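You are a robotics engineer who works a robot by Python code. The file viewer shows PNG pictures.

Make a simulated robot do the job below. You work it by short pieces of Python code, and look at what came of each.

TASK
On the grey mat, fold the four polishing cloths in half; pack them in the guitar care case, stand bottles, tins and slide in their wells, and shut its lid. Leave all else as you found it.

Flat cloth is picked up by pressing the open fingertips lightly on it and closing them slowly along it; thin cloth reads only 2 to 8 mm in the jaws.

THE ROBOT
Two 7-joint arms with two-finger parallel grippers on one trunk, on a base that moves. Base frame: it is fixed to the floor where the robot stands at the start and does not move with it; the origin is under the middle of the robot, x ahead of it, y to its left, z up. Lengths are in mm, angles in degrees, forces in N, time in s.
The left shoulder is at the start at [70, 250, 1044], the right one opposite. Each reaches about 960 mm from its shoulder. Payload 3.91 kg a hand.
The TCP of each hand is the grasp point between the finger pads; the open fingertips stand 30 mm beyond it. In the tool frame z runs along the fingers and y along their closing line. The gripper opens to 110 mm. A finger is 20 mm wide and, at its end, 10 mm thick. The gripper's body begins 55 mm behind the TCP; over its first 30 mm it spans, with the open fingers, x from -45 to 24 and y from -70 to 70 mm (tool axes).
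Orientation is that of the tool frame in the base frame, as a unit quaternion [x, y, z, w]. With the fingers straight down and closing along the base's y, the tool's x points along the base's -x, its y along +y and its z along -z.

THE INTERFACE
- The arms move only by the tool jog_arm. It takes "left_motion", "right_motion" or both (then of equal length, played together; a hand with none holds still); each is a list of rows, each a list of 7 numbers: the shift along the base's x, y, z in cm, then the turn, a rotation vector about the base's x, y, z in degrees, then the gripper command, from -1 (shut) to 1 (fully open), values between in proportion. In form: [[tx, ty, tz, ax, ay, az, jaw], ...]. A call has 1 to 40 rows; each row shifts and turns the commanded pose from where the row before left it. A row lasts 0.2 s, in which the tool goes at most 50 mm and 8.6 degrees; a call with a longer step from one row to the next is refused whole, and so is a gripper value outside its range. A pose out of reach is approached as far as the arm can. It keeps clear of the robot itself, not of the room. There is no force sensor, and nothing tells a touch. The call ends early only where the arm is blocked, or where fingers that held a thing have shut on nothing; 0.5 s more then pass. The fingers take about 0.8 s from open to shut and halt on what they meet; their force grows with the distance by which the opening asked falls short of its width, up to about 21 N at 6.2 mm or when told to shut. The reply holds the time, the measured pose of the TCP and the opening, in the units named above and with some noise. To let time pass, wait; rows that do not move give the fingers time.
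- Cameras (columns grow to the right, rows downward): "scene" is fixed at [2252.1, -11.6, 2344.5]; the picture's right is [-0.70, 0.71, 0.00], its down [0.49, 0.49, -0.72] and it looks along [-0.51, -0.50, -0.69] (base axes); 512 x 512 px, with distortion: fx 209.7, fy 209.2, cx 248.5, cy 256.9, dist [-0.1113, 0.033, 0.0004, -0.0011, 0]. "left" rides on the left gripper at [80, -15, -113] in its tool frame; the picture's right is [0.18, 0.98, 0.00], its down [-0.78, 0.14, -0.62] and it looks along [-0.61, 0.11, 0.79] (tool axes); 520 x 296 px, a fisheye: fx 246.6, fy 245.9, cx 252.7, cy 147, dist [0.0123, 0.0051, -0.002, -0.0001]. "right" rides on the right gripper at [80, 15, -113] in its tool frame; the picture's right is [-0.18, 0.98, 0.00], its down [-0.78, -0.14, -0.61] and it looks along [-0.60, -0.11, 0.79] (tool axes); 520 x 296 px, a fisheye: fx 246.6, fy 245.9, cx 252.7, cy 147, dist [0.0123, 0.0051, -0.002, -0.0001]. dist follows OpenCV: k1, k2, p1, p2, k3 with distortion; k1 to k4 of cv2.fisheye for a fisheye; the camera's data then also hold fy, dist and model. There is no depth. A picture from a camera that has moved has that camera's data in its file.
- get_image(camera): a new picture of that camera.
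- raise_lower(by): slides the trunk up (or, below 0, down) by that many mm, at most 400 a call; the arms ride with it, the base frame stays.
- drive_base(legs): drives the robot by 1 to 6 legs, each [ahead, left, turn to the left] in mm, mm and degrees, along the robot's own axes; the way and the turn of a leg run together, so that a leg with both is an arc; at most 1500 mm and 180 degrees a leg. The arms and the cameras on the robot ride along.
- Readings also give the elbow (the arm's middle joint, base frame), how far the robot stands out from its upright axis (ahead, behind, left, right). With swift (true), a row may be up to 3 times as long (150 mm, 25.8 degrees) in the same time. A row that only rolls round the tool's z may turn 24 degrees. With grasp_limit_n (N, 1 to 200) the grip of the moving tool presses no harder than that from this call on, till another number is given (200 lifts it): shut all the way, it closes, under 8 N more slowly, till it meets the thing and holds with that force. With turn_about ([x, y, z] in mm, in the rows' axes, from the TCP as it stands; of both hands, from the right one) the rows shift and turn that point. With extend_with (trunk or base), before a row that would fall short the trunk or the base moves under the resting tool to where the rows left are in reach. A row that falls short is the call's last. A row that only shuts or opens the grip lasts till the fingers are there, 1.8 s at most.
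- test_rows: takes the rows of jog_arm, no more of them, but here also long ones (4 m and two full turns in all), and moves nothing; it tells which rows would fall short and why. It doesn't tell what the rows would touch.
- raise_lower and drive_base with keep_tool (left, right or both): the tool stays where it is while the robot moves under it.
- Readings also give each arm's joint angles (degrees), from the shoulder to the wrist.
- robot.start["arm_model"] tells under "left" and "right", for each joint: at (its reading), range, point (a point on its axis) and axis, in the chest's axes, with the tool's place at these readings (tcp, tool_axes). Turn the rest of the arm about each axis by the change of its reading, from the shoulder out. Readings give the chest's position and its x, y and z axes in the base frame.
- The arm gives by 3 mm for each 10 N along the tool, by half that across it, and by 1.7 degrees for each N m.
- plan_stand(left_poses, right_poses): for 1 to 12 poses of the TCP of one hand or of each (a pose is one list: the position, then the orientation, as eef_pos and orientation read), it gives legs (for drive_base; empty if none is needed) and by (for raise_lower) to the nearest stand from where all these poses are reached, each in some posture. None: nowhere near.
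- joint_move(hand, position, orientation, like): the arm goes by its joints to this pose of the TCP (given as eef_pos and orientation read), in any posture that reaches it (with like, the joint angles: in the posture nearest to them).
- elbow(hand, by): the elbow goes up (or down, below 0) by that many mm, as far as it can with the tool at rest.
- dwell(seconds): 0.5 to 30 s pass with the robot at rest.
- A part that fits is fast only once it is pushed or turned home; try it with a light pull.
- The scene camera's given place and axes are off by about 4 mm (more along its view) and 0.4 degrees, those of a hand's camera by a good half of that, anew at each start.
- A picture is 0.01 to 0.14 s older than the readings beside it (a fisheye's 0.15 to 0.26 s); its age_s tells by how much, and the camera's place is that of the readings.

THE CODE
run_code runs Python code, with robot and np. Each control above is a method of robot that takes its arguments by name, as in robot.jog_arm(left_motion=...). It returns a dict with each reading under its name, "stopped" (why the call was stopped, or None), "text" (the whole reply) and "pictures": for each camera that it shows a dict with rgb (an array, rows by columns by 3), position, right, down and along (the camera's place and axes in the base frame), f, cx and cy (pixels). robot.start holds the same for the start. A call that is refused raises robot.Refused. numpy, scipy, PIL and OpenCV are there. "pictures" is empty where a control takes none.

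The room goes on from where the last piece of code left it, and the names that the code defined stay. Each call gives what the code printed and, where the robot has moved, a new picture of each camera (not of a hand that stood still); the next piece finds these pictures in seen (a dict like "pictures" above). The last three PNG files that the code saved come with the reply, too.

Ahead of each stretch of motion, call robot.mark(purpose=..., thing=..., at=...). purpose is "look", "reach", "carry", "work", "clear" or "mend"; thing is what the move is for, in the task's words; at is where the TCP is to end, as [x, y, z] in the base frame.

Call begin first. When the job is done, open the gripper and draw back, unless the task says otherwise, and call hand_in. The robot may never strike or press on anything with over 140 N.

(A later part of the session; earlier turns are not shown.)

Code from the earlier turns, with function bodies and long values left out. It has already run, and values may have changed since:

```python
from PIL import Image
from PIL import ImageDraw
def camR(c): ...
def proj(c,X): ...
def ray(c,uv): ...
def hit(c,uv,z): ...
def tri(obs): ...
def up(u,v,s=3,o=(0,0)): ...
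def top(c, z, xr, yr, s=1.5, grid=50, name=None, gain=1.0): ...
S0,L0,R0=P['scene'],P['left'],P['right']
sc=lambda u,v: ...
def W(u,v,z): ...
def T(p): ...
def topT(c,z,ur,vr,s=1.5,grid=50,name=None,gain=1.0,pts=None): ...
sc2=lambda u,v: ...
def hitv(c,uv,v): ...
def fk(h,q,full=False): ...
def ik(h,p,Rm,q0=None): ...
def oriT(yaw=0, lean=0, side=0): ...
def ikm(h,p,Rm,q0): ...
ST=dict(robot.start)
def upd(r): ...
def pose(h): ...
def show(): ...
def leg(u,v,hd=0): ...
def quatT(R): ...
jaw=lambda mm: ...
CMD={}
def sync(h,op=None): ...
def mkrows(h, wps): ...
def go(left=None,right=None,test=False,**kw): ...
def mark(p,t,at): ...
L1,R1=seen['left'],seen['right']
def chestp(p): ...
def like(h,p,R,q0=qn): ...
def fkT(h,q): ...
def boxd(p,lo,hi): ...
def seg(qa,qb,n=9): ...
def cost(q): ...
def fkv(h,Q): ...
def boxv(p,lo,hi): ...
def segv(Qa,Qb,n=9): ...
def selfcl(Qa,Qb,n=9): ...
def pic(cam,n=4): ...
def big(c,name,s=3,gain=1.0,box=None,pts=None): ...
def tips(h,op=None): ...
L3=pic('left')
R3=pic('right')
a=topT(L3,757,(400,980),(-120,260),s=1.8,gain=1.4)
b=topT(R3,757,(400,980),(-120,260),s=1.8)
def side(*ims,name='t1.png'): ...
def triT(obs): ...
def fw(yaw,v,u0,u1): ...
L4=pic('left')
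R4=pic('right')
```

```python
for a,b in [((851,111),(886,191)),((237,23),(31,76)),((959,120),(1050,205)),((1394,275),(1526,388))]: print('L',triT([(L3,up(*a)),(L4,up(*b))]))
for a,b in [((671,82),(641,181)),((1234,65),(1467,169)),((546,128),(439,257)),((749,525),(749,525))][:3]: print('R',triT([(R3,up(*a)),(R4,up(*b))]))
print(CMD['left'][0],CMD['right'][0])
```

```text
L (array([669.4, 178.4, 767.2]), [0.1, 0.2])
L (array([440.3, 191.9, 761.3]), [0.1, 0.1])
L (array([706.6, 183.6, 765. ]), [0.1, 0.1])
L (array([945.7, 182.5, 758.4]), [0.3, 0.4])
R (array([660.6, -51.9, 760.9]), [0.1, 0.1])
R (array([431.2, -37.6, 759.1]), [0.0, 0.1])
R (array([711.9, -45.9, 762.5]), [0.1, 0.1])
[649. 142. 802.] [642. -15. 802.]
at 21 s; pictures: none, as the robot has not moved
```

```python
mark('reach','purple polishing cloth',(649,142,788))
go(left=[(3,(649,142,789),None,None)],right=[(3,(642,-15,789),None,None)])
r=robot.get_image(camera='left'); print(r['text'])
```

```text
left err [-0.3 -0.1  4.7] rot [ 0.2 -0.4  0.3] open 32.3
right err [ 0.4 -0.1  6.8] rot [ 0.1 -0.3 -0.1] open 32.0
taken
at 21 s; pictures: scene, right, left
```

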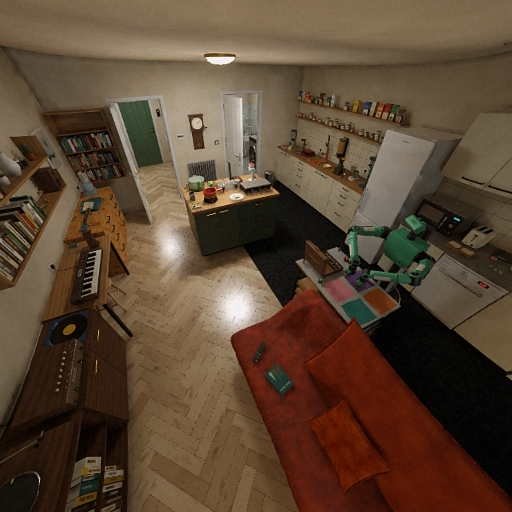

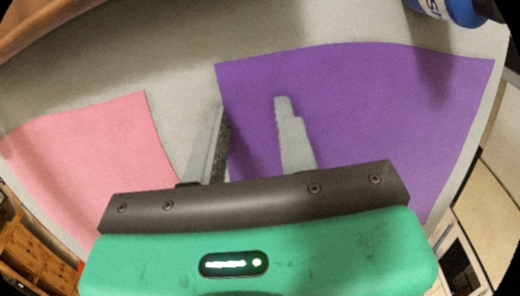

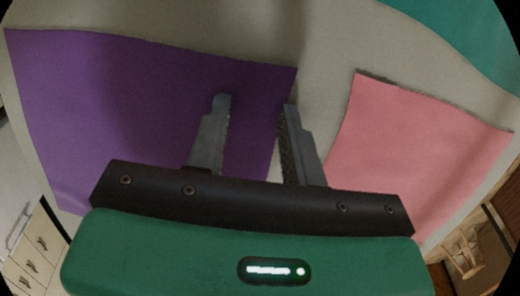

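```python
mark('work','purple polishing cloth',(636,142,792))
go(left=[(1,(649,142,792.3),None,None)],right=[(1,(642,-15,794.4),None,None)])
eL=pose('left')[0][2]-792.3; eR=pose('right')[0][2]-794.4
if eL<3 and eR<3:
    go(left=[(7,(636,142,792.3),None,4),(1,None,None,0),(2,None,None,0)],right=[(7,(629,-15,794.4),None,4),(1,None,None,0),(2,None,None,0)])
    big(pic('left'),'l.png',gain=1.5); big(pic('right'),'r.png')
```

```text
left err [-0.1 -0.1  1.5] rot [ 0.1 -0.2  0.3] open 32.0
right err [ 0.6 -0.   1.7] rot [ 0.  -0.2  0. ] open 32.0
left err [0.  0.4 1.4] rot [-0.1 -0.2  0.3] open 0.0
right err [0.8 0.1 1.9] rot [-0.  -0.4 -0.2] open 6.1
at 29 s; pictures: scene, right, left, l.png, r.png
```

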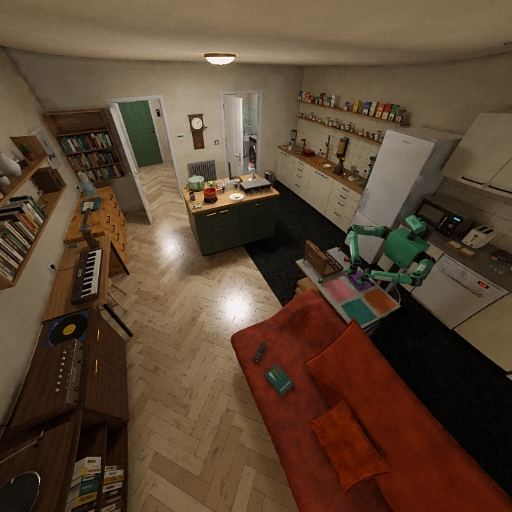

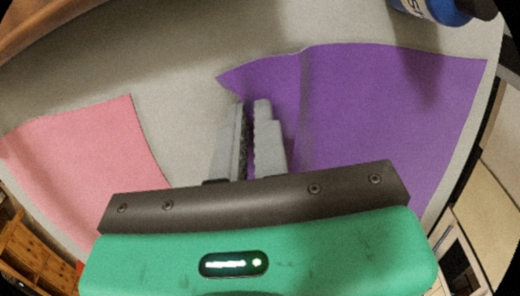

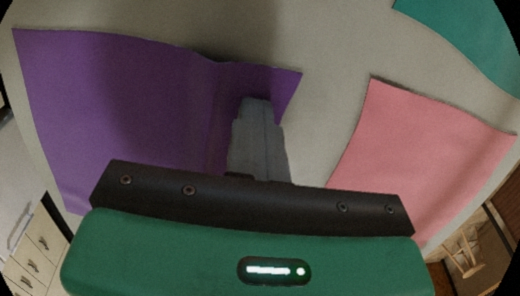

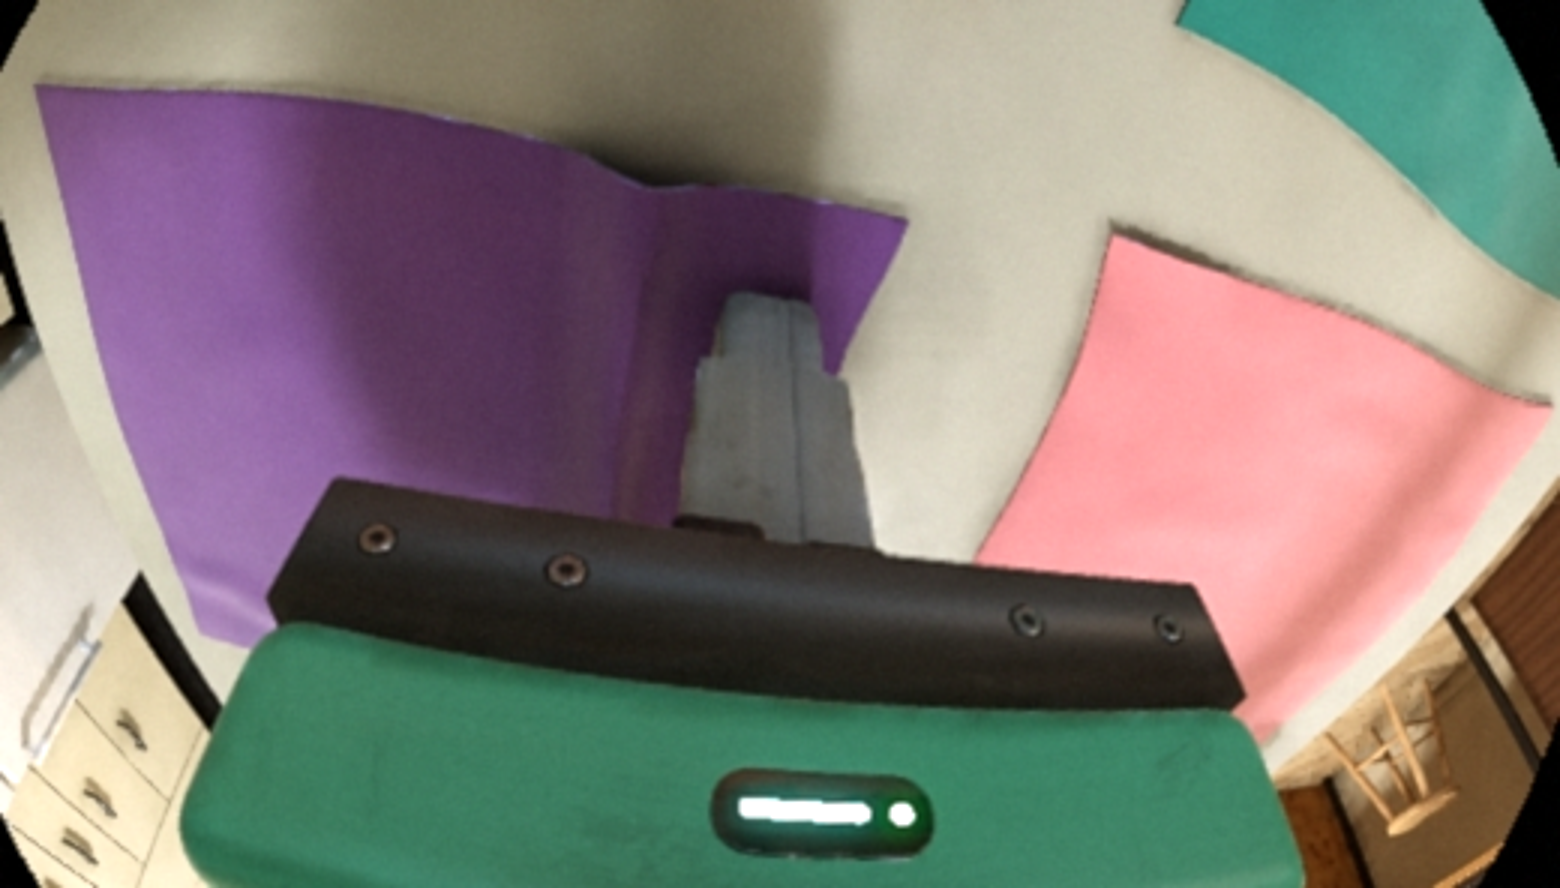

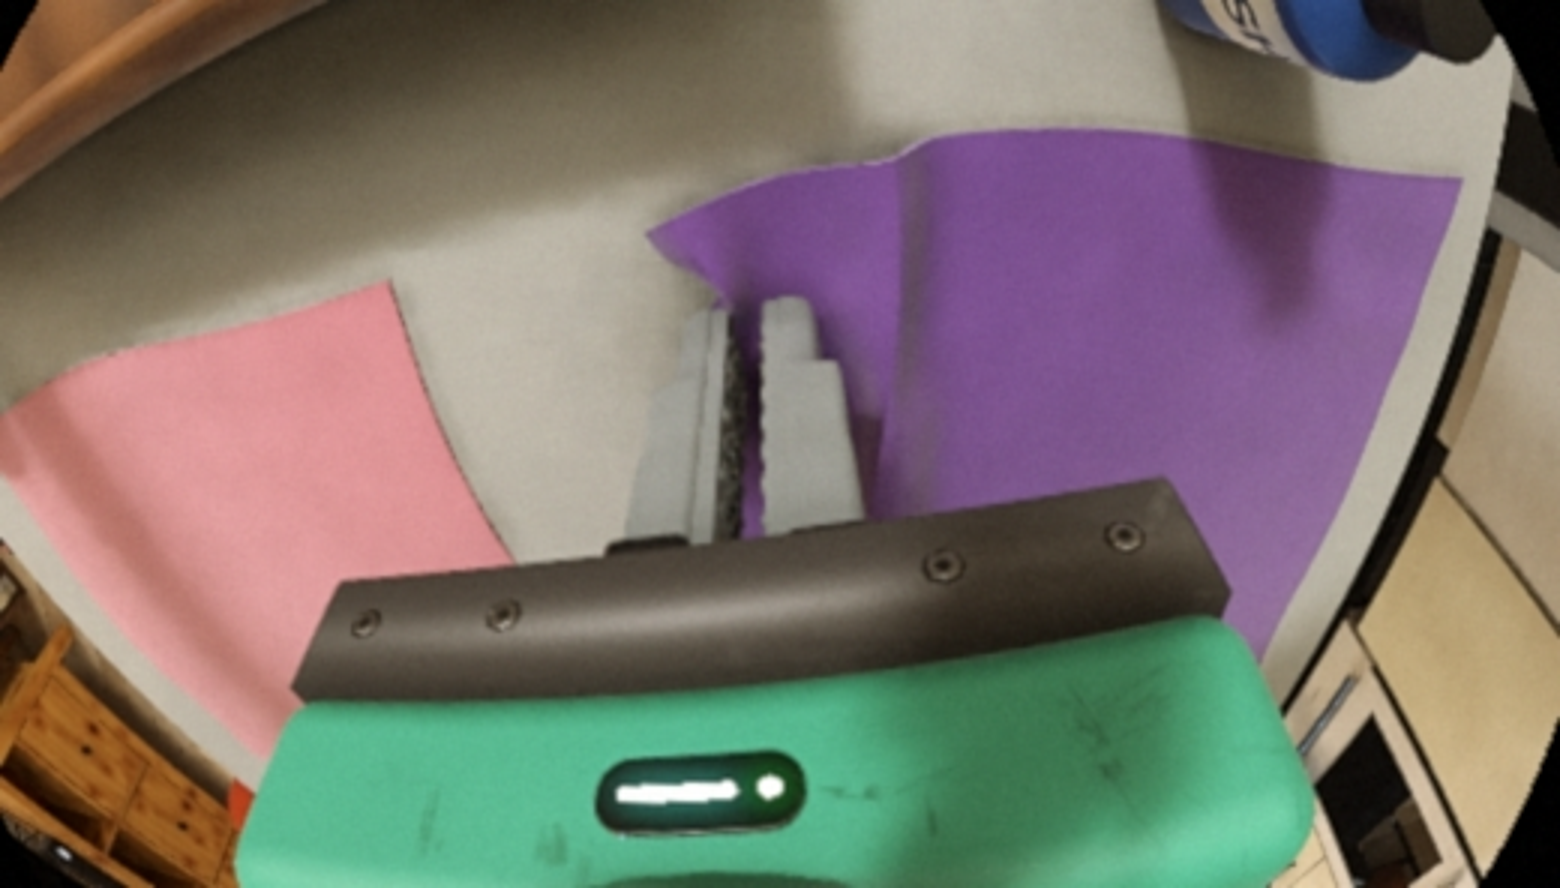

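```python
L5=pic('left',8); R5=pic('right',8)
a=topT(L5,764,(520,720),(20,220),s=3.5,gain=2.2,grid=20); b=topT(R5,765,(520,720),(-90,110),s=3.5,gain=1.4,grid=20); side(a,b)
big(L5,'l.png',s=8,gain=2.5,box=(160,30,330,170)); big(R5,'r.png',s=8,gain=1.5,box=(190,30,360,180))
```

```text
at 29 s; pictures: t1.png, l.png, r.png
```

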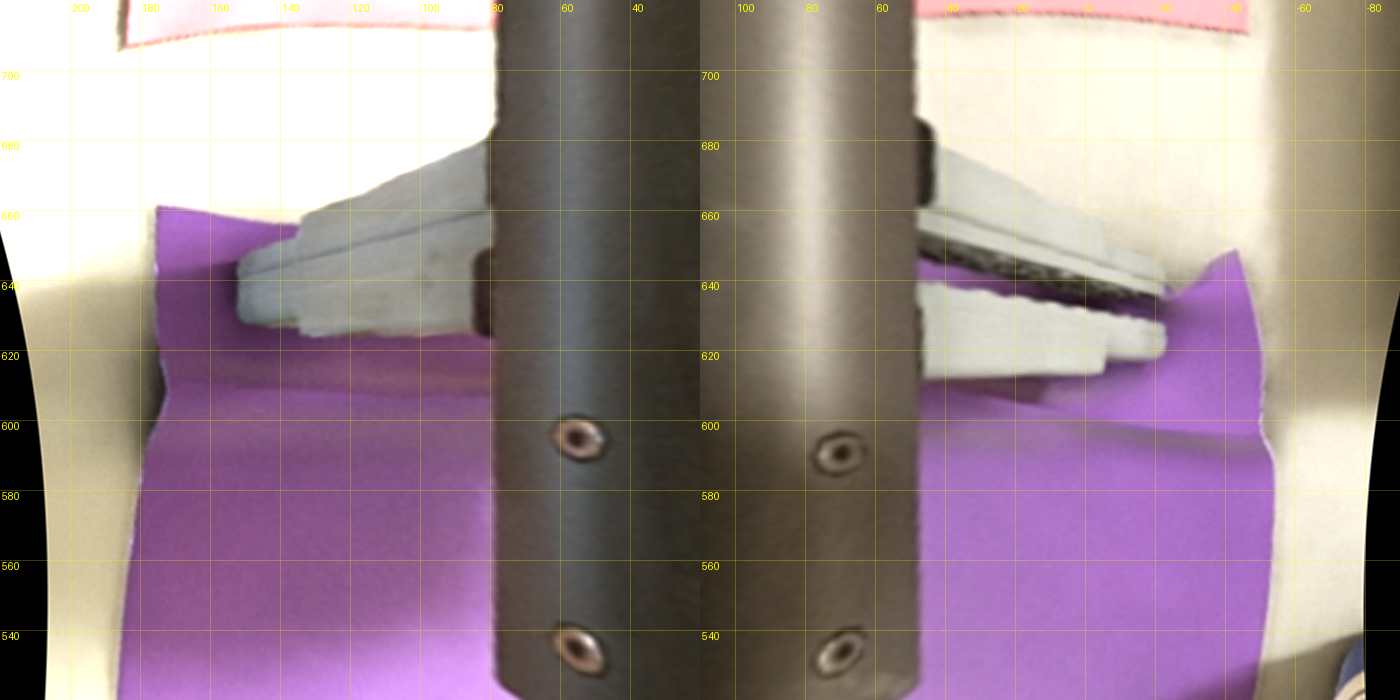

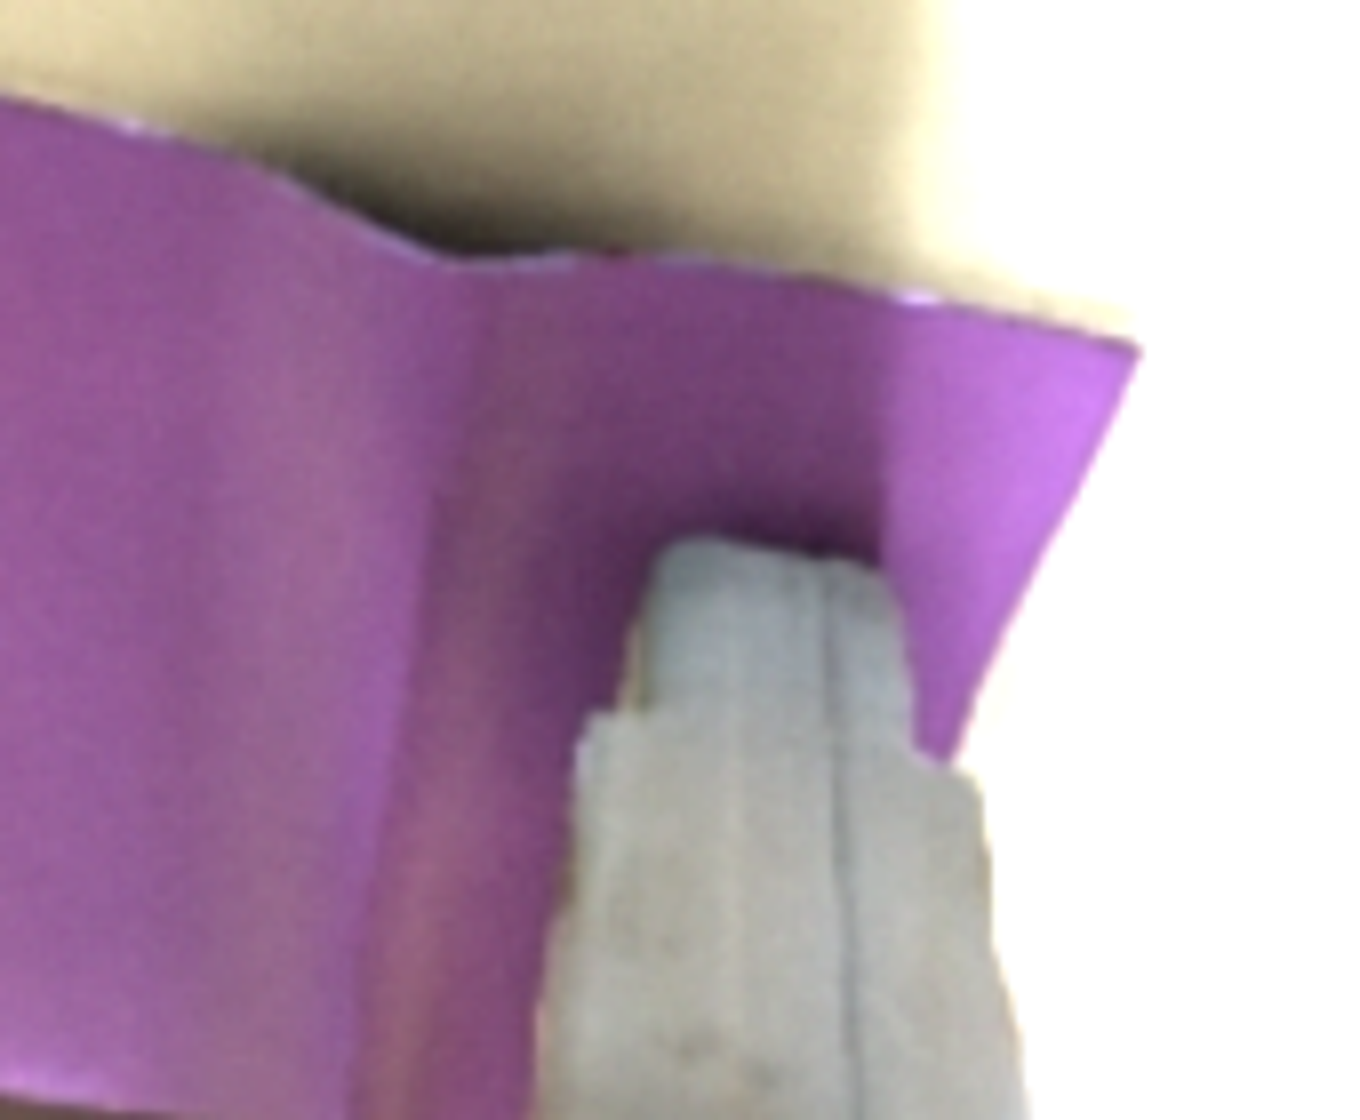

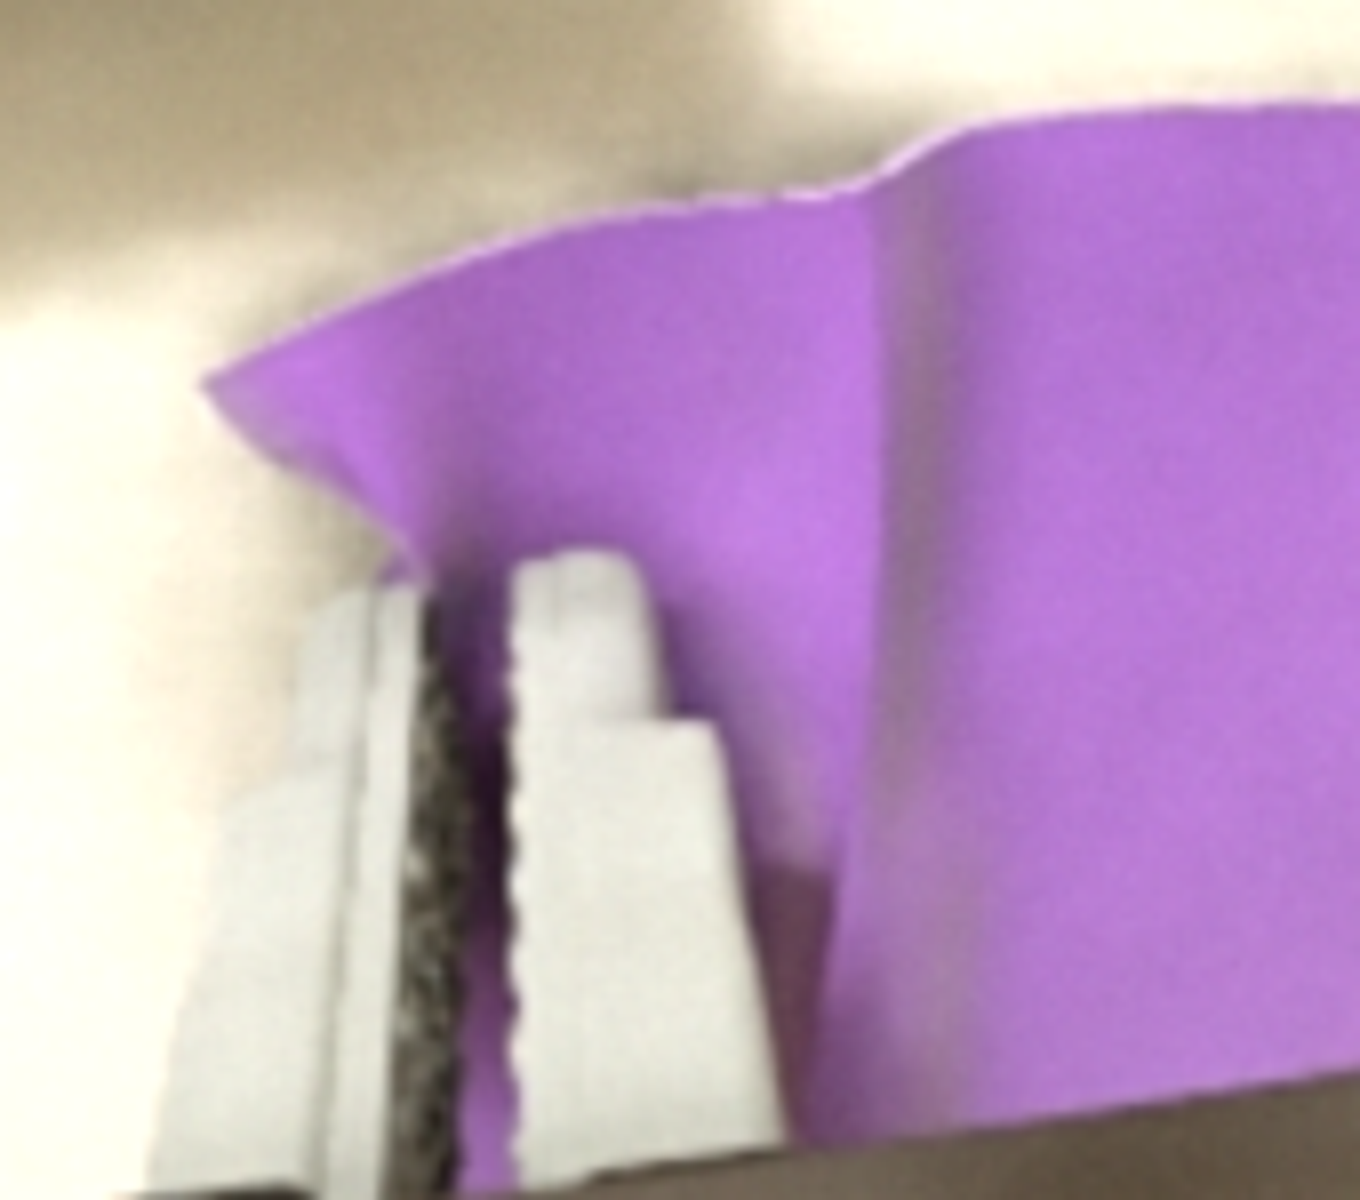

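```python
mark('mend','purple polishing cloth',(634,142,804))
go(left=[(1,(637,142,802),None,0),(3,(634,142,804),None,42)])
L6=pic('left',4)
a=topT(L6,764,(520,720),(20,220),s=3.5,gain=1.8,grid=20,name='t1.png'); big(L6,'l.png',gain=1.6,pts=tips('left'))
```

```text
left err [0.2 0.1 0.2] rot [-0.2 -0.   0.3] open 41.9
at 31 s; pictures: scene, left, t1.png, l.png
```

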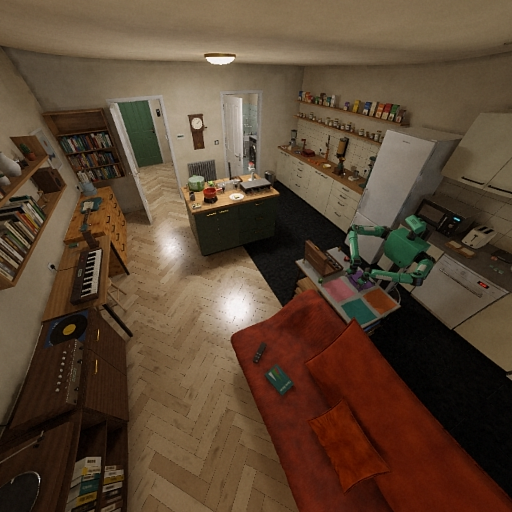

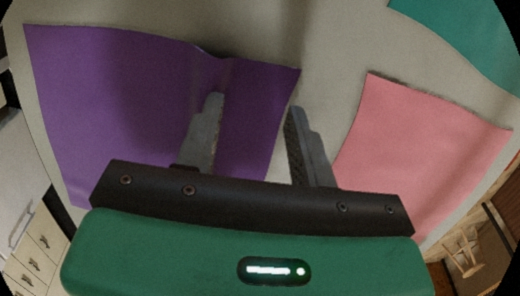

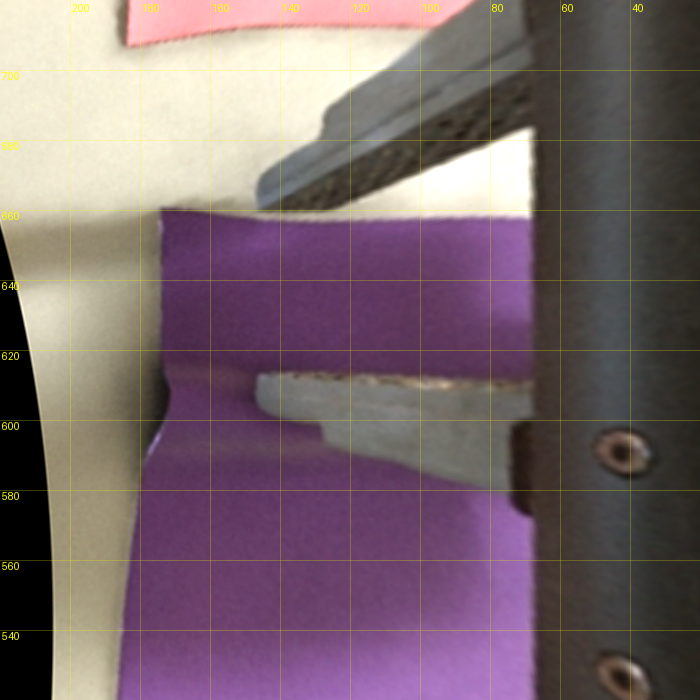

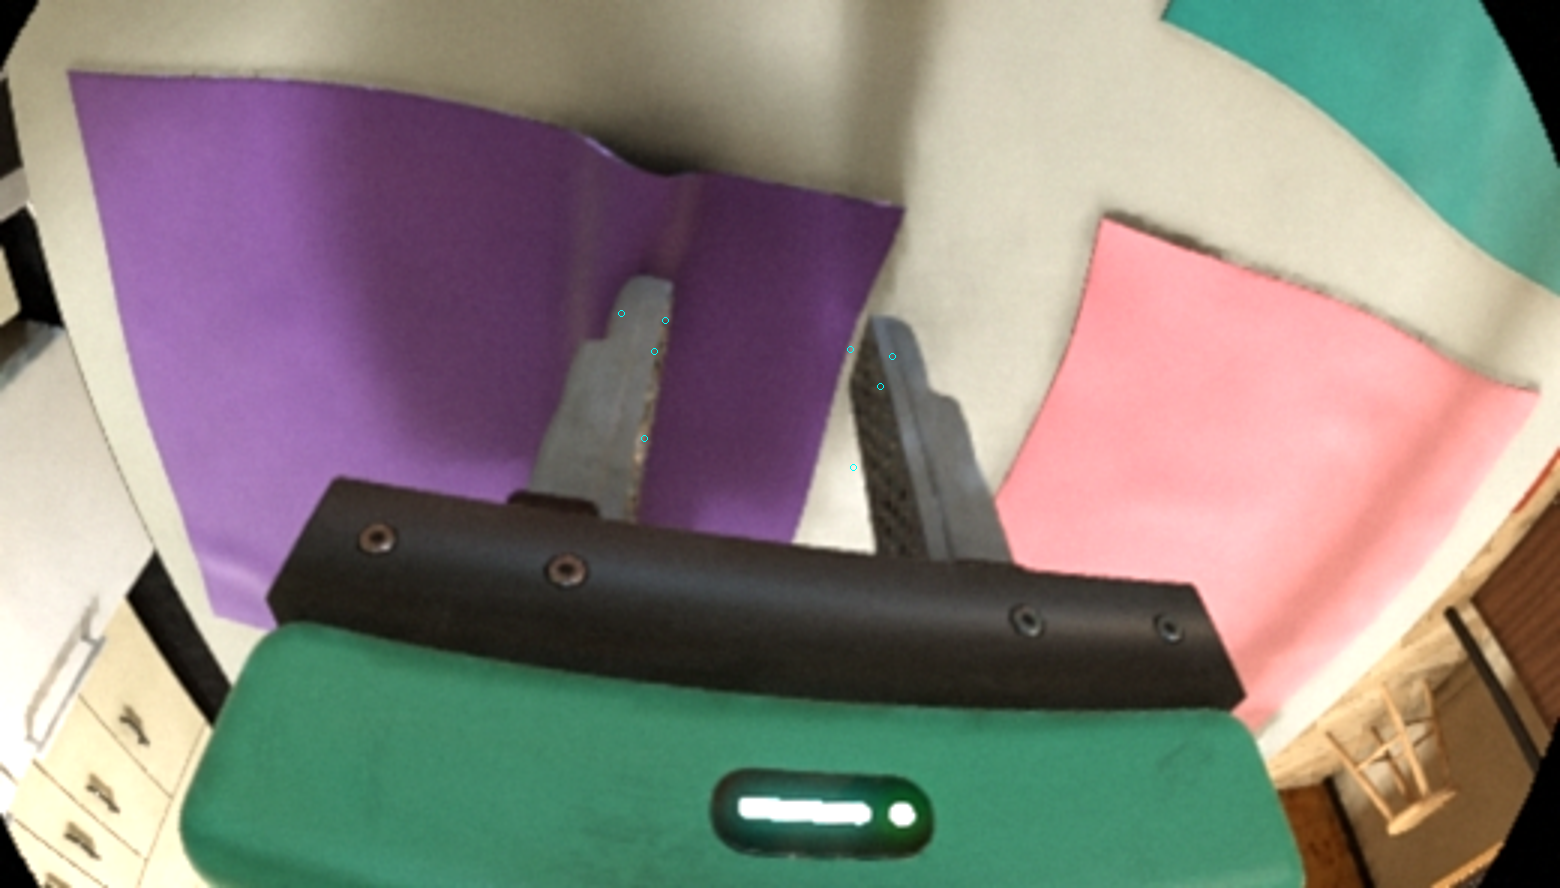

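```python
mark('mend','purple polishing cloth',(628,142,792))
go(left=[(3,(628,142,792),None,42)])
I0=big(pic('left',2),None,s=5,gain=2,box=(160,30,330,190))
go(left=[(4,None,None,22)])
I1=big(pic('left',2),None,s=5,gain=2,box=(160,30,330,190)); side(I0,I1)
```

```text
left err [ 1.  -0.3  1.6] rot [-0.2 -0.3  0.3] open 42.2
left err [ 0.  -0.7  1.7] rot [-0.1 -0.5  0.2] open 21.8
at 34 s; pictures: scene, left, t1.png
```

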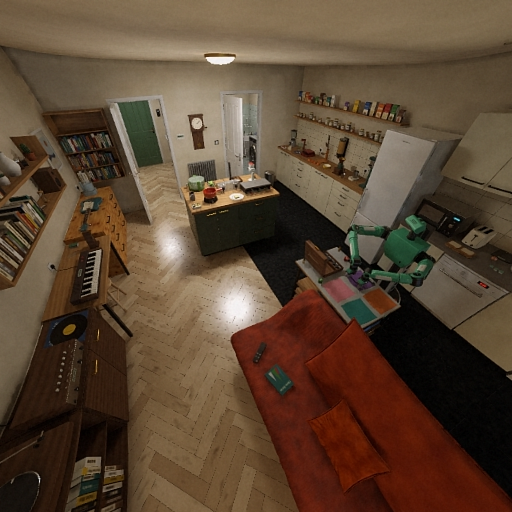

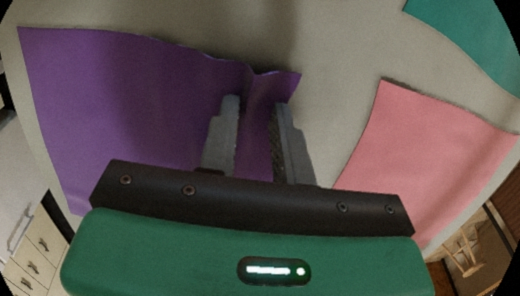

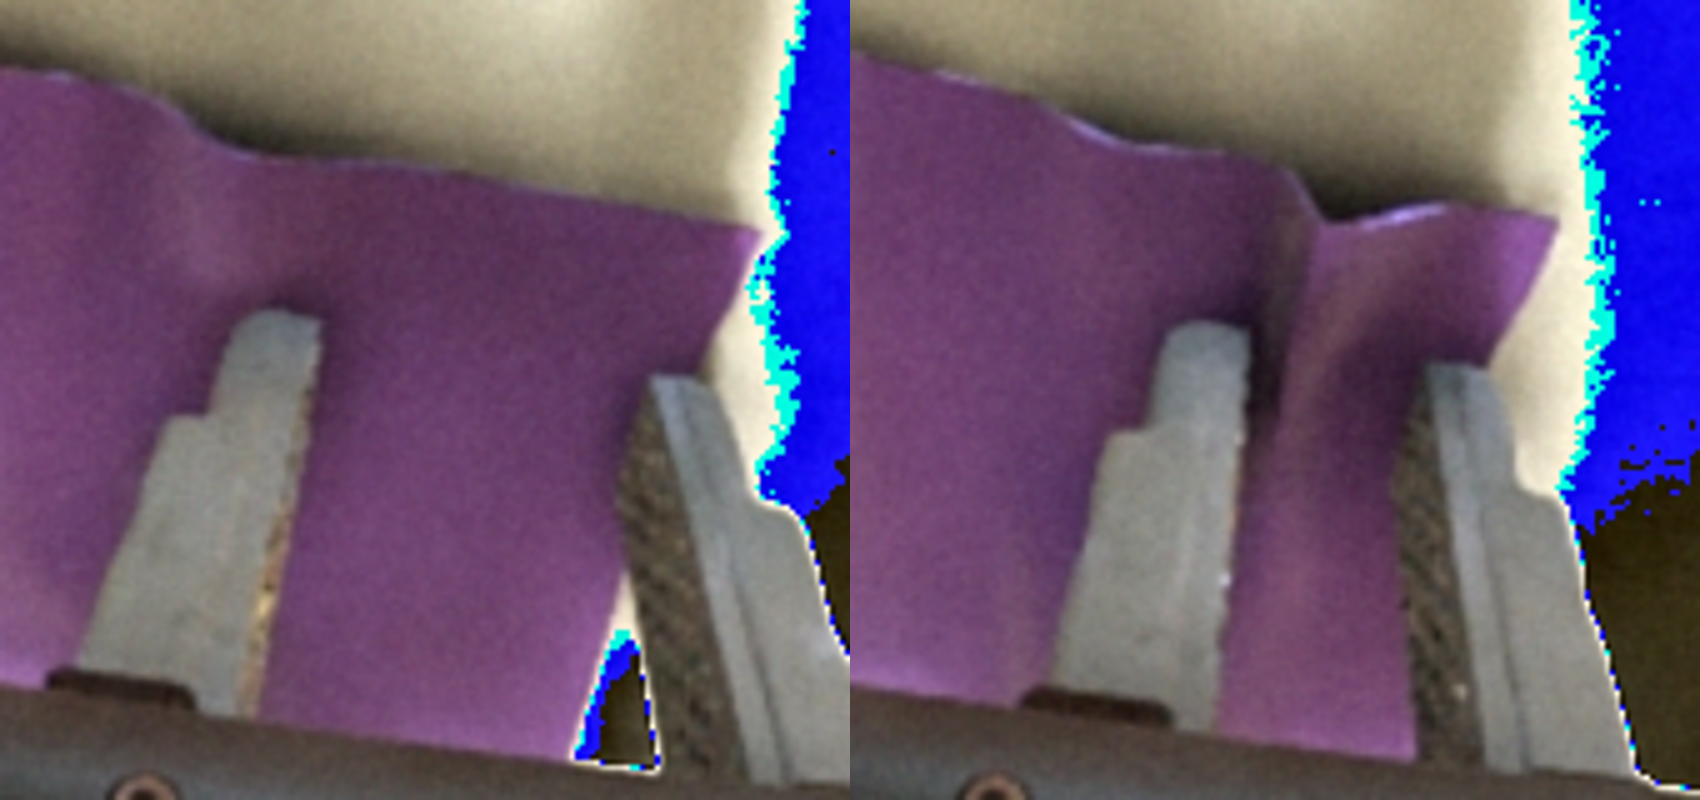

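```python
go(left=[(4,None,None,0),(1,None,None,0)])
if ST['left_opening']>1.5:
    mark('work','purple polishing cloth',(605,142,828))
    go(left=[(5,(608,142,826),oriT(-90,6),0)],right=[(5,(611,-15,830),oriT(90,6),0)])
big(pic('left'),'l.png',gain=1.6); big(pic('right'),'r.png',gain=1.1)
```

```text
left err [-0.1 -1.   1.7] rot [ 0.1 -0.2  0.1] open 2.2
left err [ 0.1 -0.8 -0.7] rot [ 0.1 -0.2 -0. ] open 2.2
right err [0.4 0.4 0.4] rot [-0.2  0.3 -0. ] open 1.9
at 37 s; pictures: scene, right, left, l.png, r.png
```

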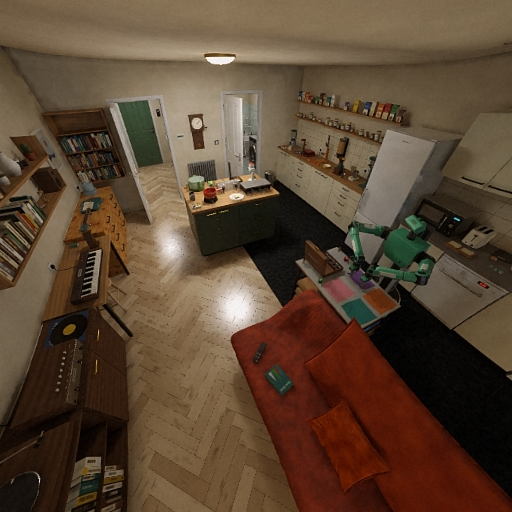

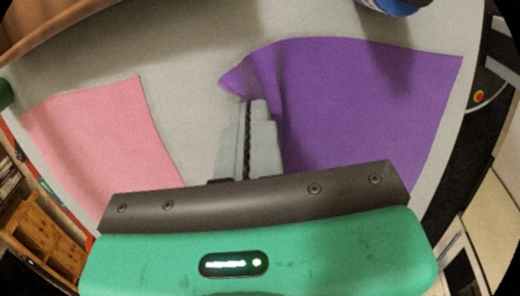

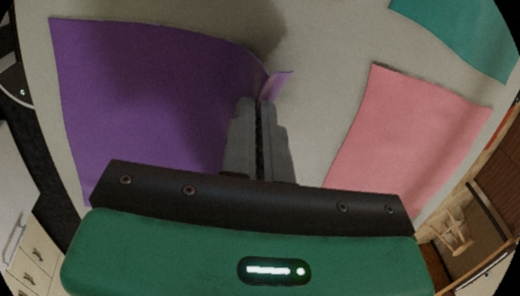

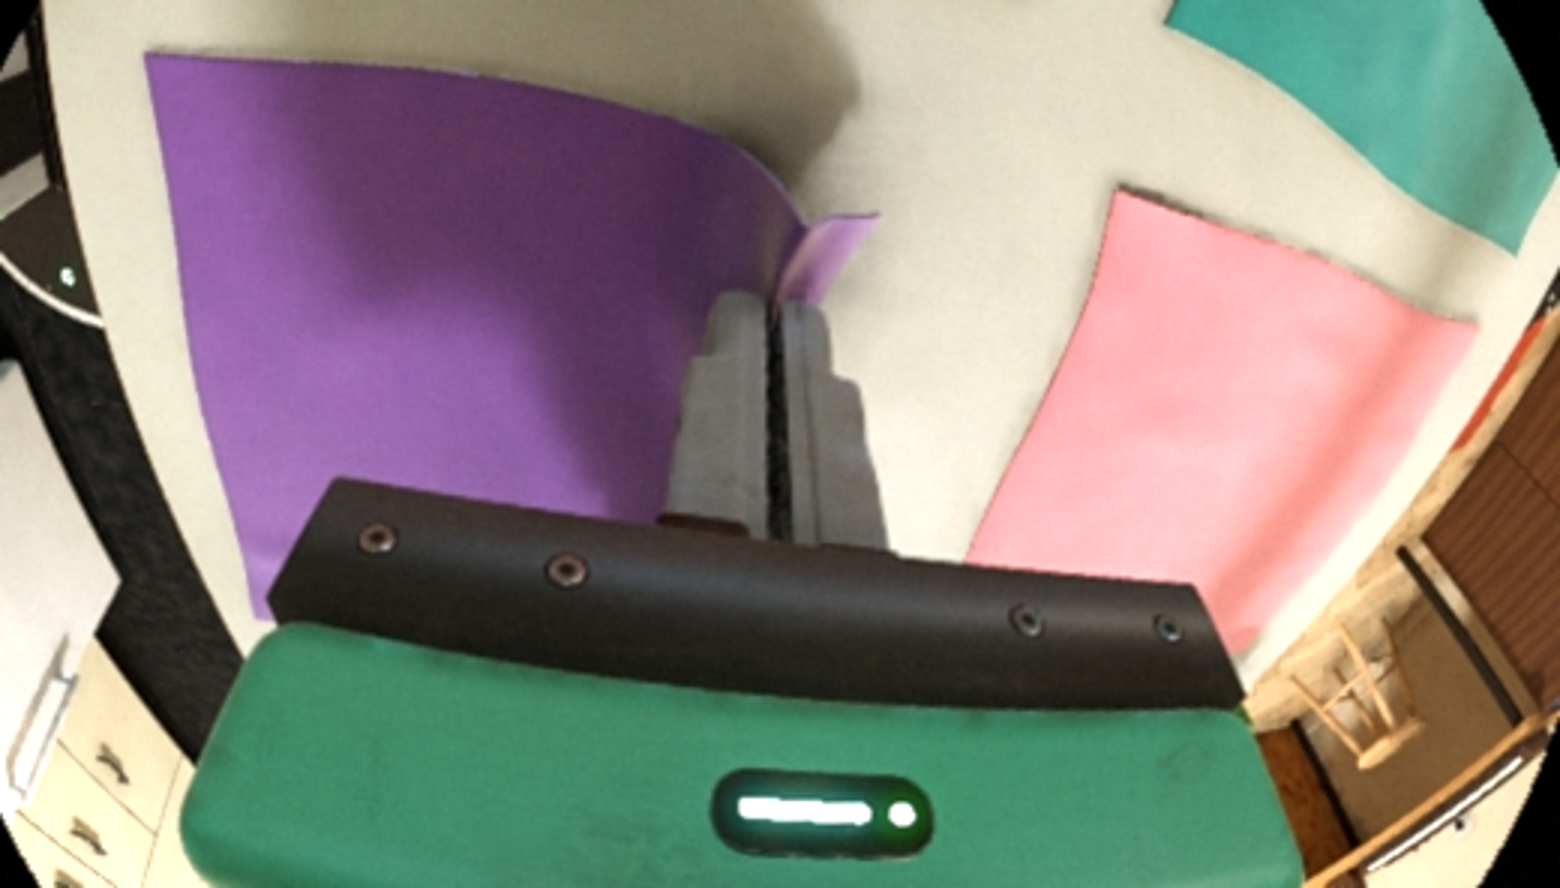

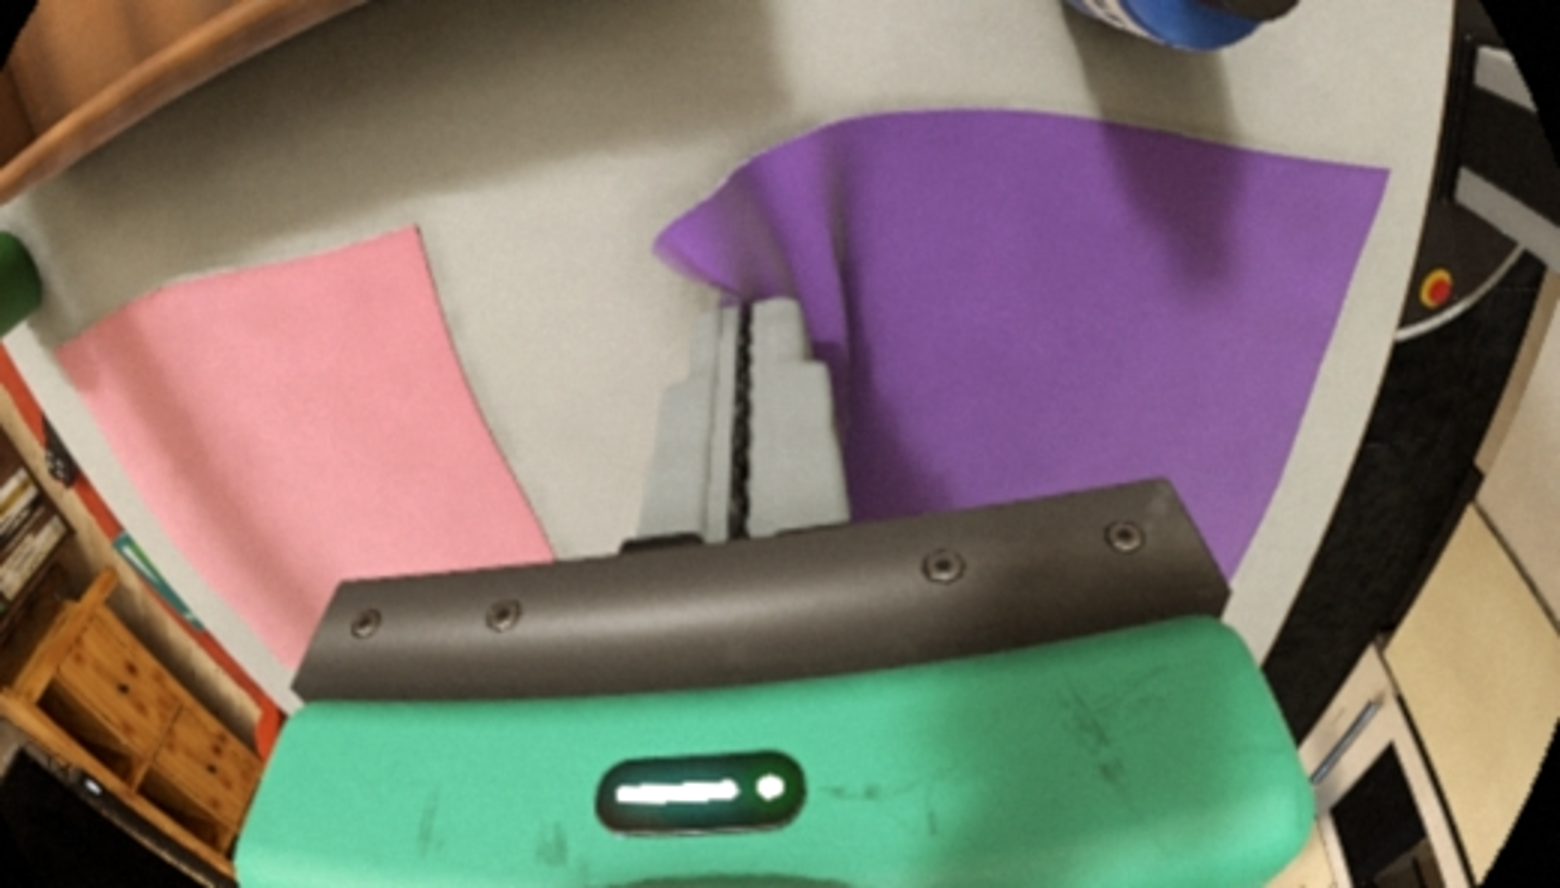

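```python
def hitT(c,uv,z): return T(hit(c,uv,z))
print(hitT(seen['left'],up(146,53),762),hitT(seen['right'],up(1390,169),761))
YAW={'left':-90,'right':90}
def tipwp(h,n,u,v,z,lean,op=None,yaw=None,side_=0):
    R=oriT(YAW[h] if yaw is None else yaw,lean,side_); return (n,np.array([u,v,z])-R[:,2]*30,R,op)
ZL,ZR=763.7,765.8
wl=[tipwp('left',4,572,146,ZL+58,15),tipwp('left',3,540,149,ZL+58,25),tipwp('left',6,487,153,ZL+12,42)]
wr=[tipwp('right',4,566,-10,ZR+80,15),tipwp('right',3,526,-7,ZR+78,25),tipwp('right',6,452,-2,ZR+12,42)]
go(left=wl,right=wr,test=True)
```

```text
[448.1 193.8 762. ] [433.9 -33.8 761. ]
{'left_motion': (13, np.float64(1.8), np.float64(3.3)), 'right_motion': (13, np.float64(2.4), np.float64(3.3))}
every row is in reach
at 37 s; pictures: scene
```

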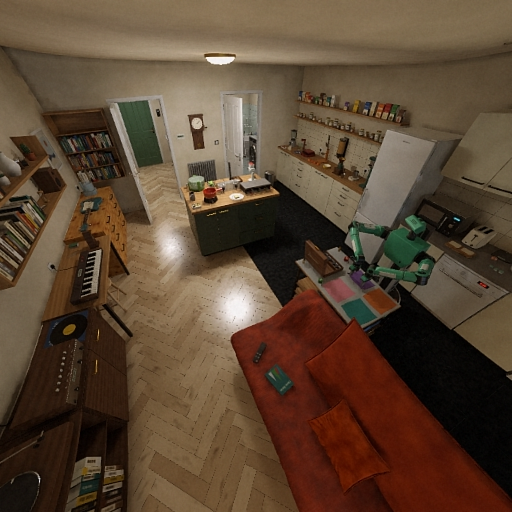

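```python
wl=[tipwp('left',4,578,146,ZL+58,15),tipwp('left',3,546,150,ZL+58,25),tipwp('left',6,496,155,ZL+14,42)]
wr=[tipwp('right',4,568,-9,ZR+80,15),tipwp('right',3,528,-5,ZR+78,25),tipwp('right',6,458,0,ZR+14,42)]
mark('work','purple polishing cloth',wl[-1][1])
go(left=wl,right=wr); show()
big(pic('left'),'l.png',gain=1.6); big(pic('right'),'r.png',gain=1.1)
```

```text
left err [ 0.5 -0.8  0.2] rot [-0.2  0.2 -0.1] open 2.2
right err [-0.5  0.5  0.7] rot [-0.1 -0.1  0.2] open 1.9
left [476.5 154.2 800.2] z [ 0.667 -0.004 -0.745] x [ 0.  1. -0.] open 2.2 q [58, 33, -76, 131, -156, 101, 172] elb [340.1 517.  864. ]
right [4.374e+02 5.000e-01 8.028e+02] z [ 0.67   0.002 -0.742] x [ 0. -1.  0.] open 1.9 q [54, 28, -75, 134, -161, 109, 173] elb [ 338.5 -352.5  834.2]
base [-28.3  68. ] -0.4 chest z 1043.1 t 40.1
at 40 s; pictures: scene, right, left, l.png, r.png
```

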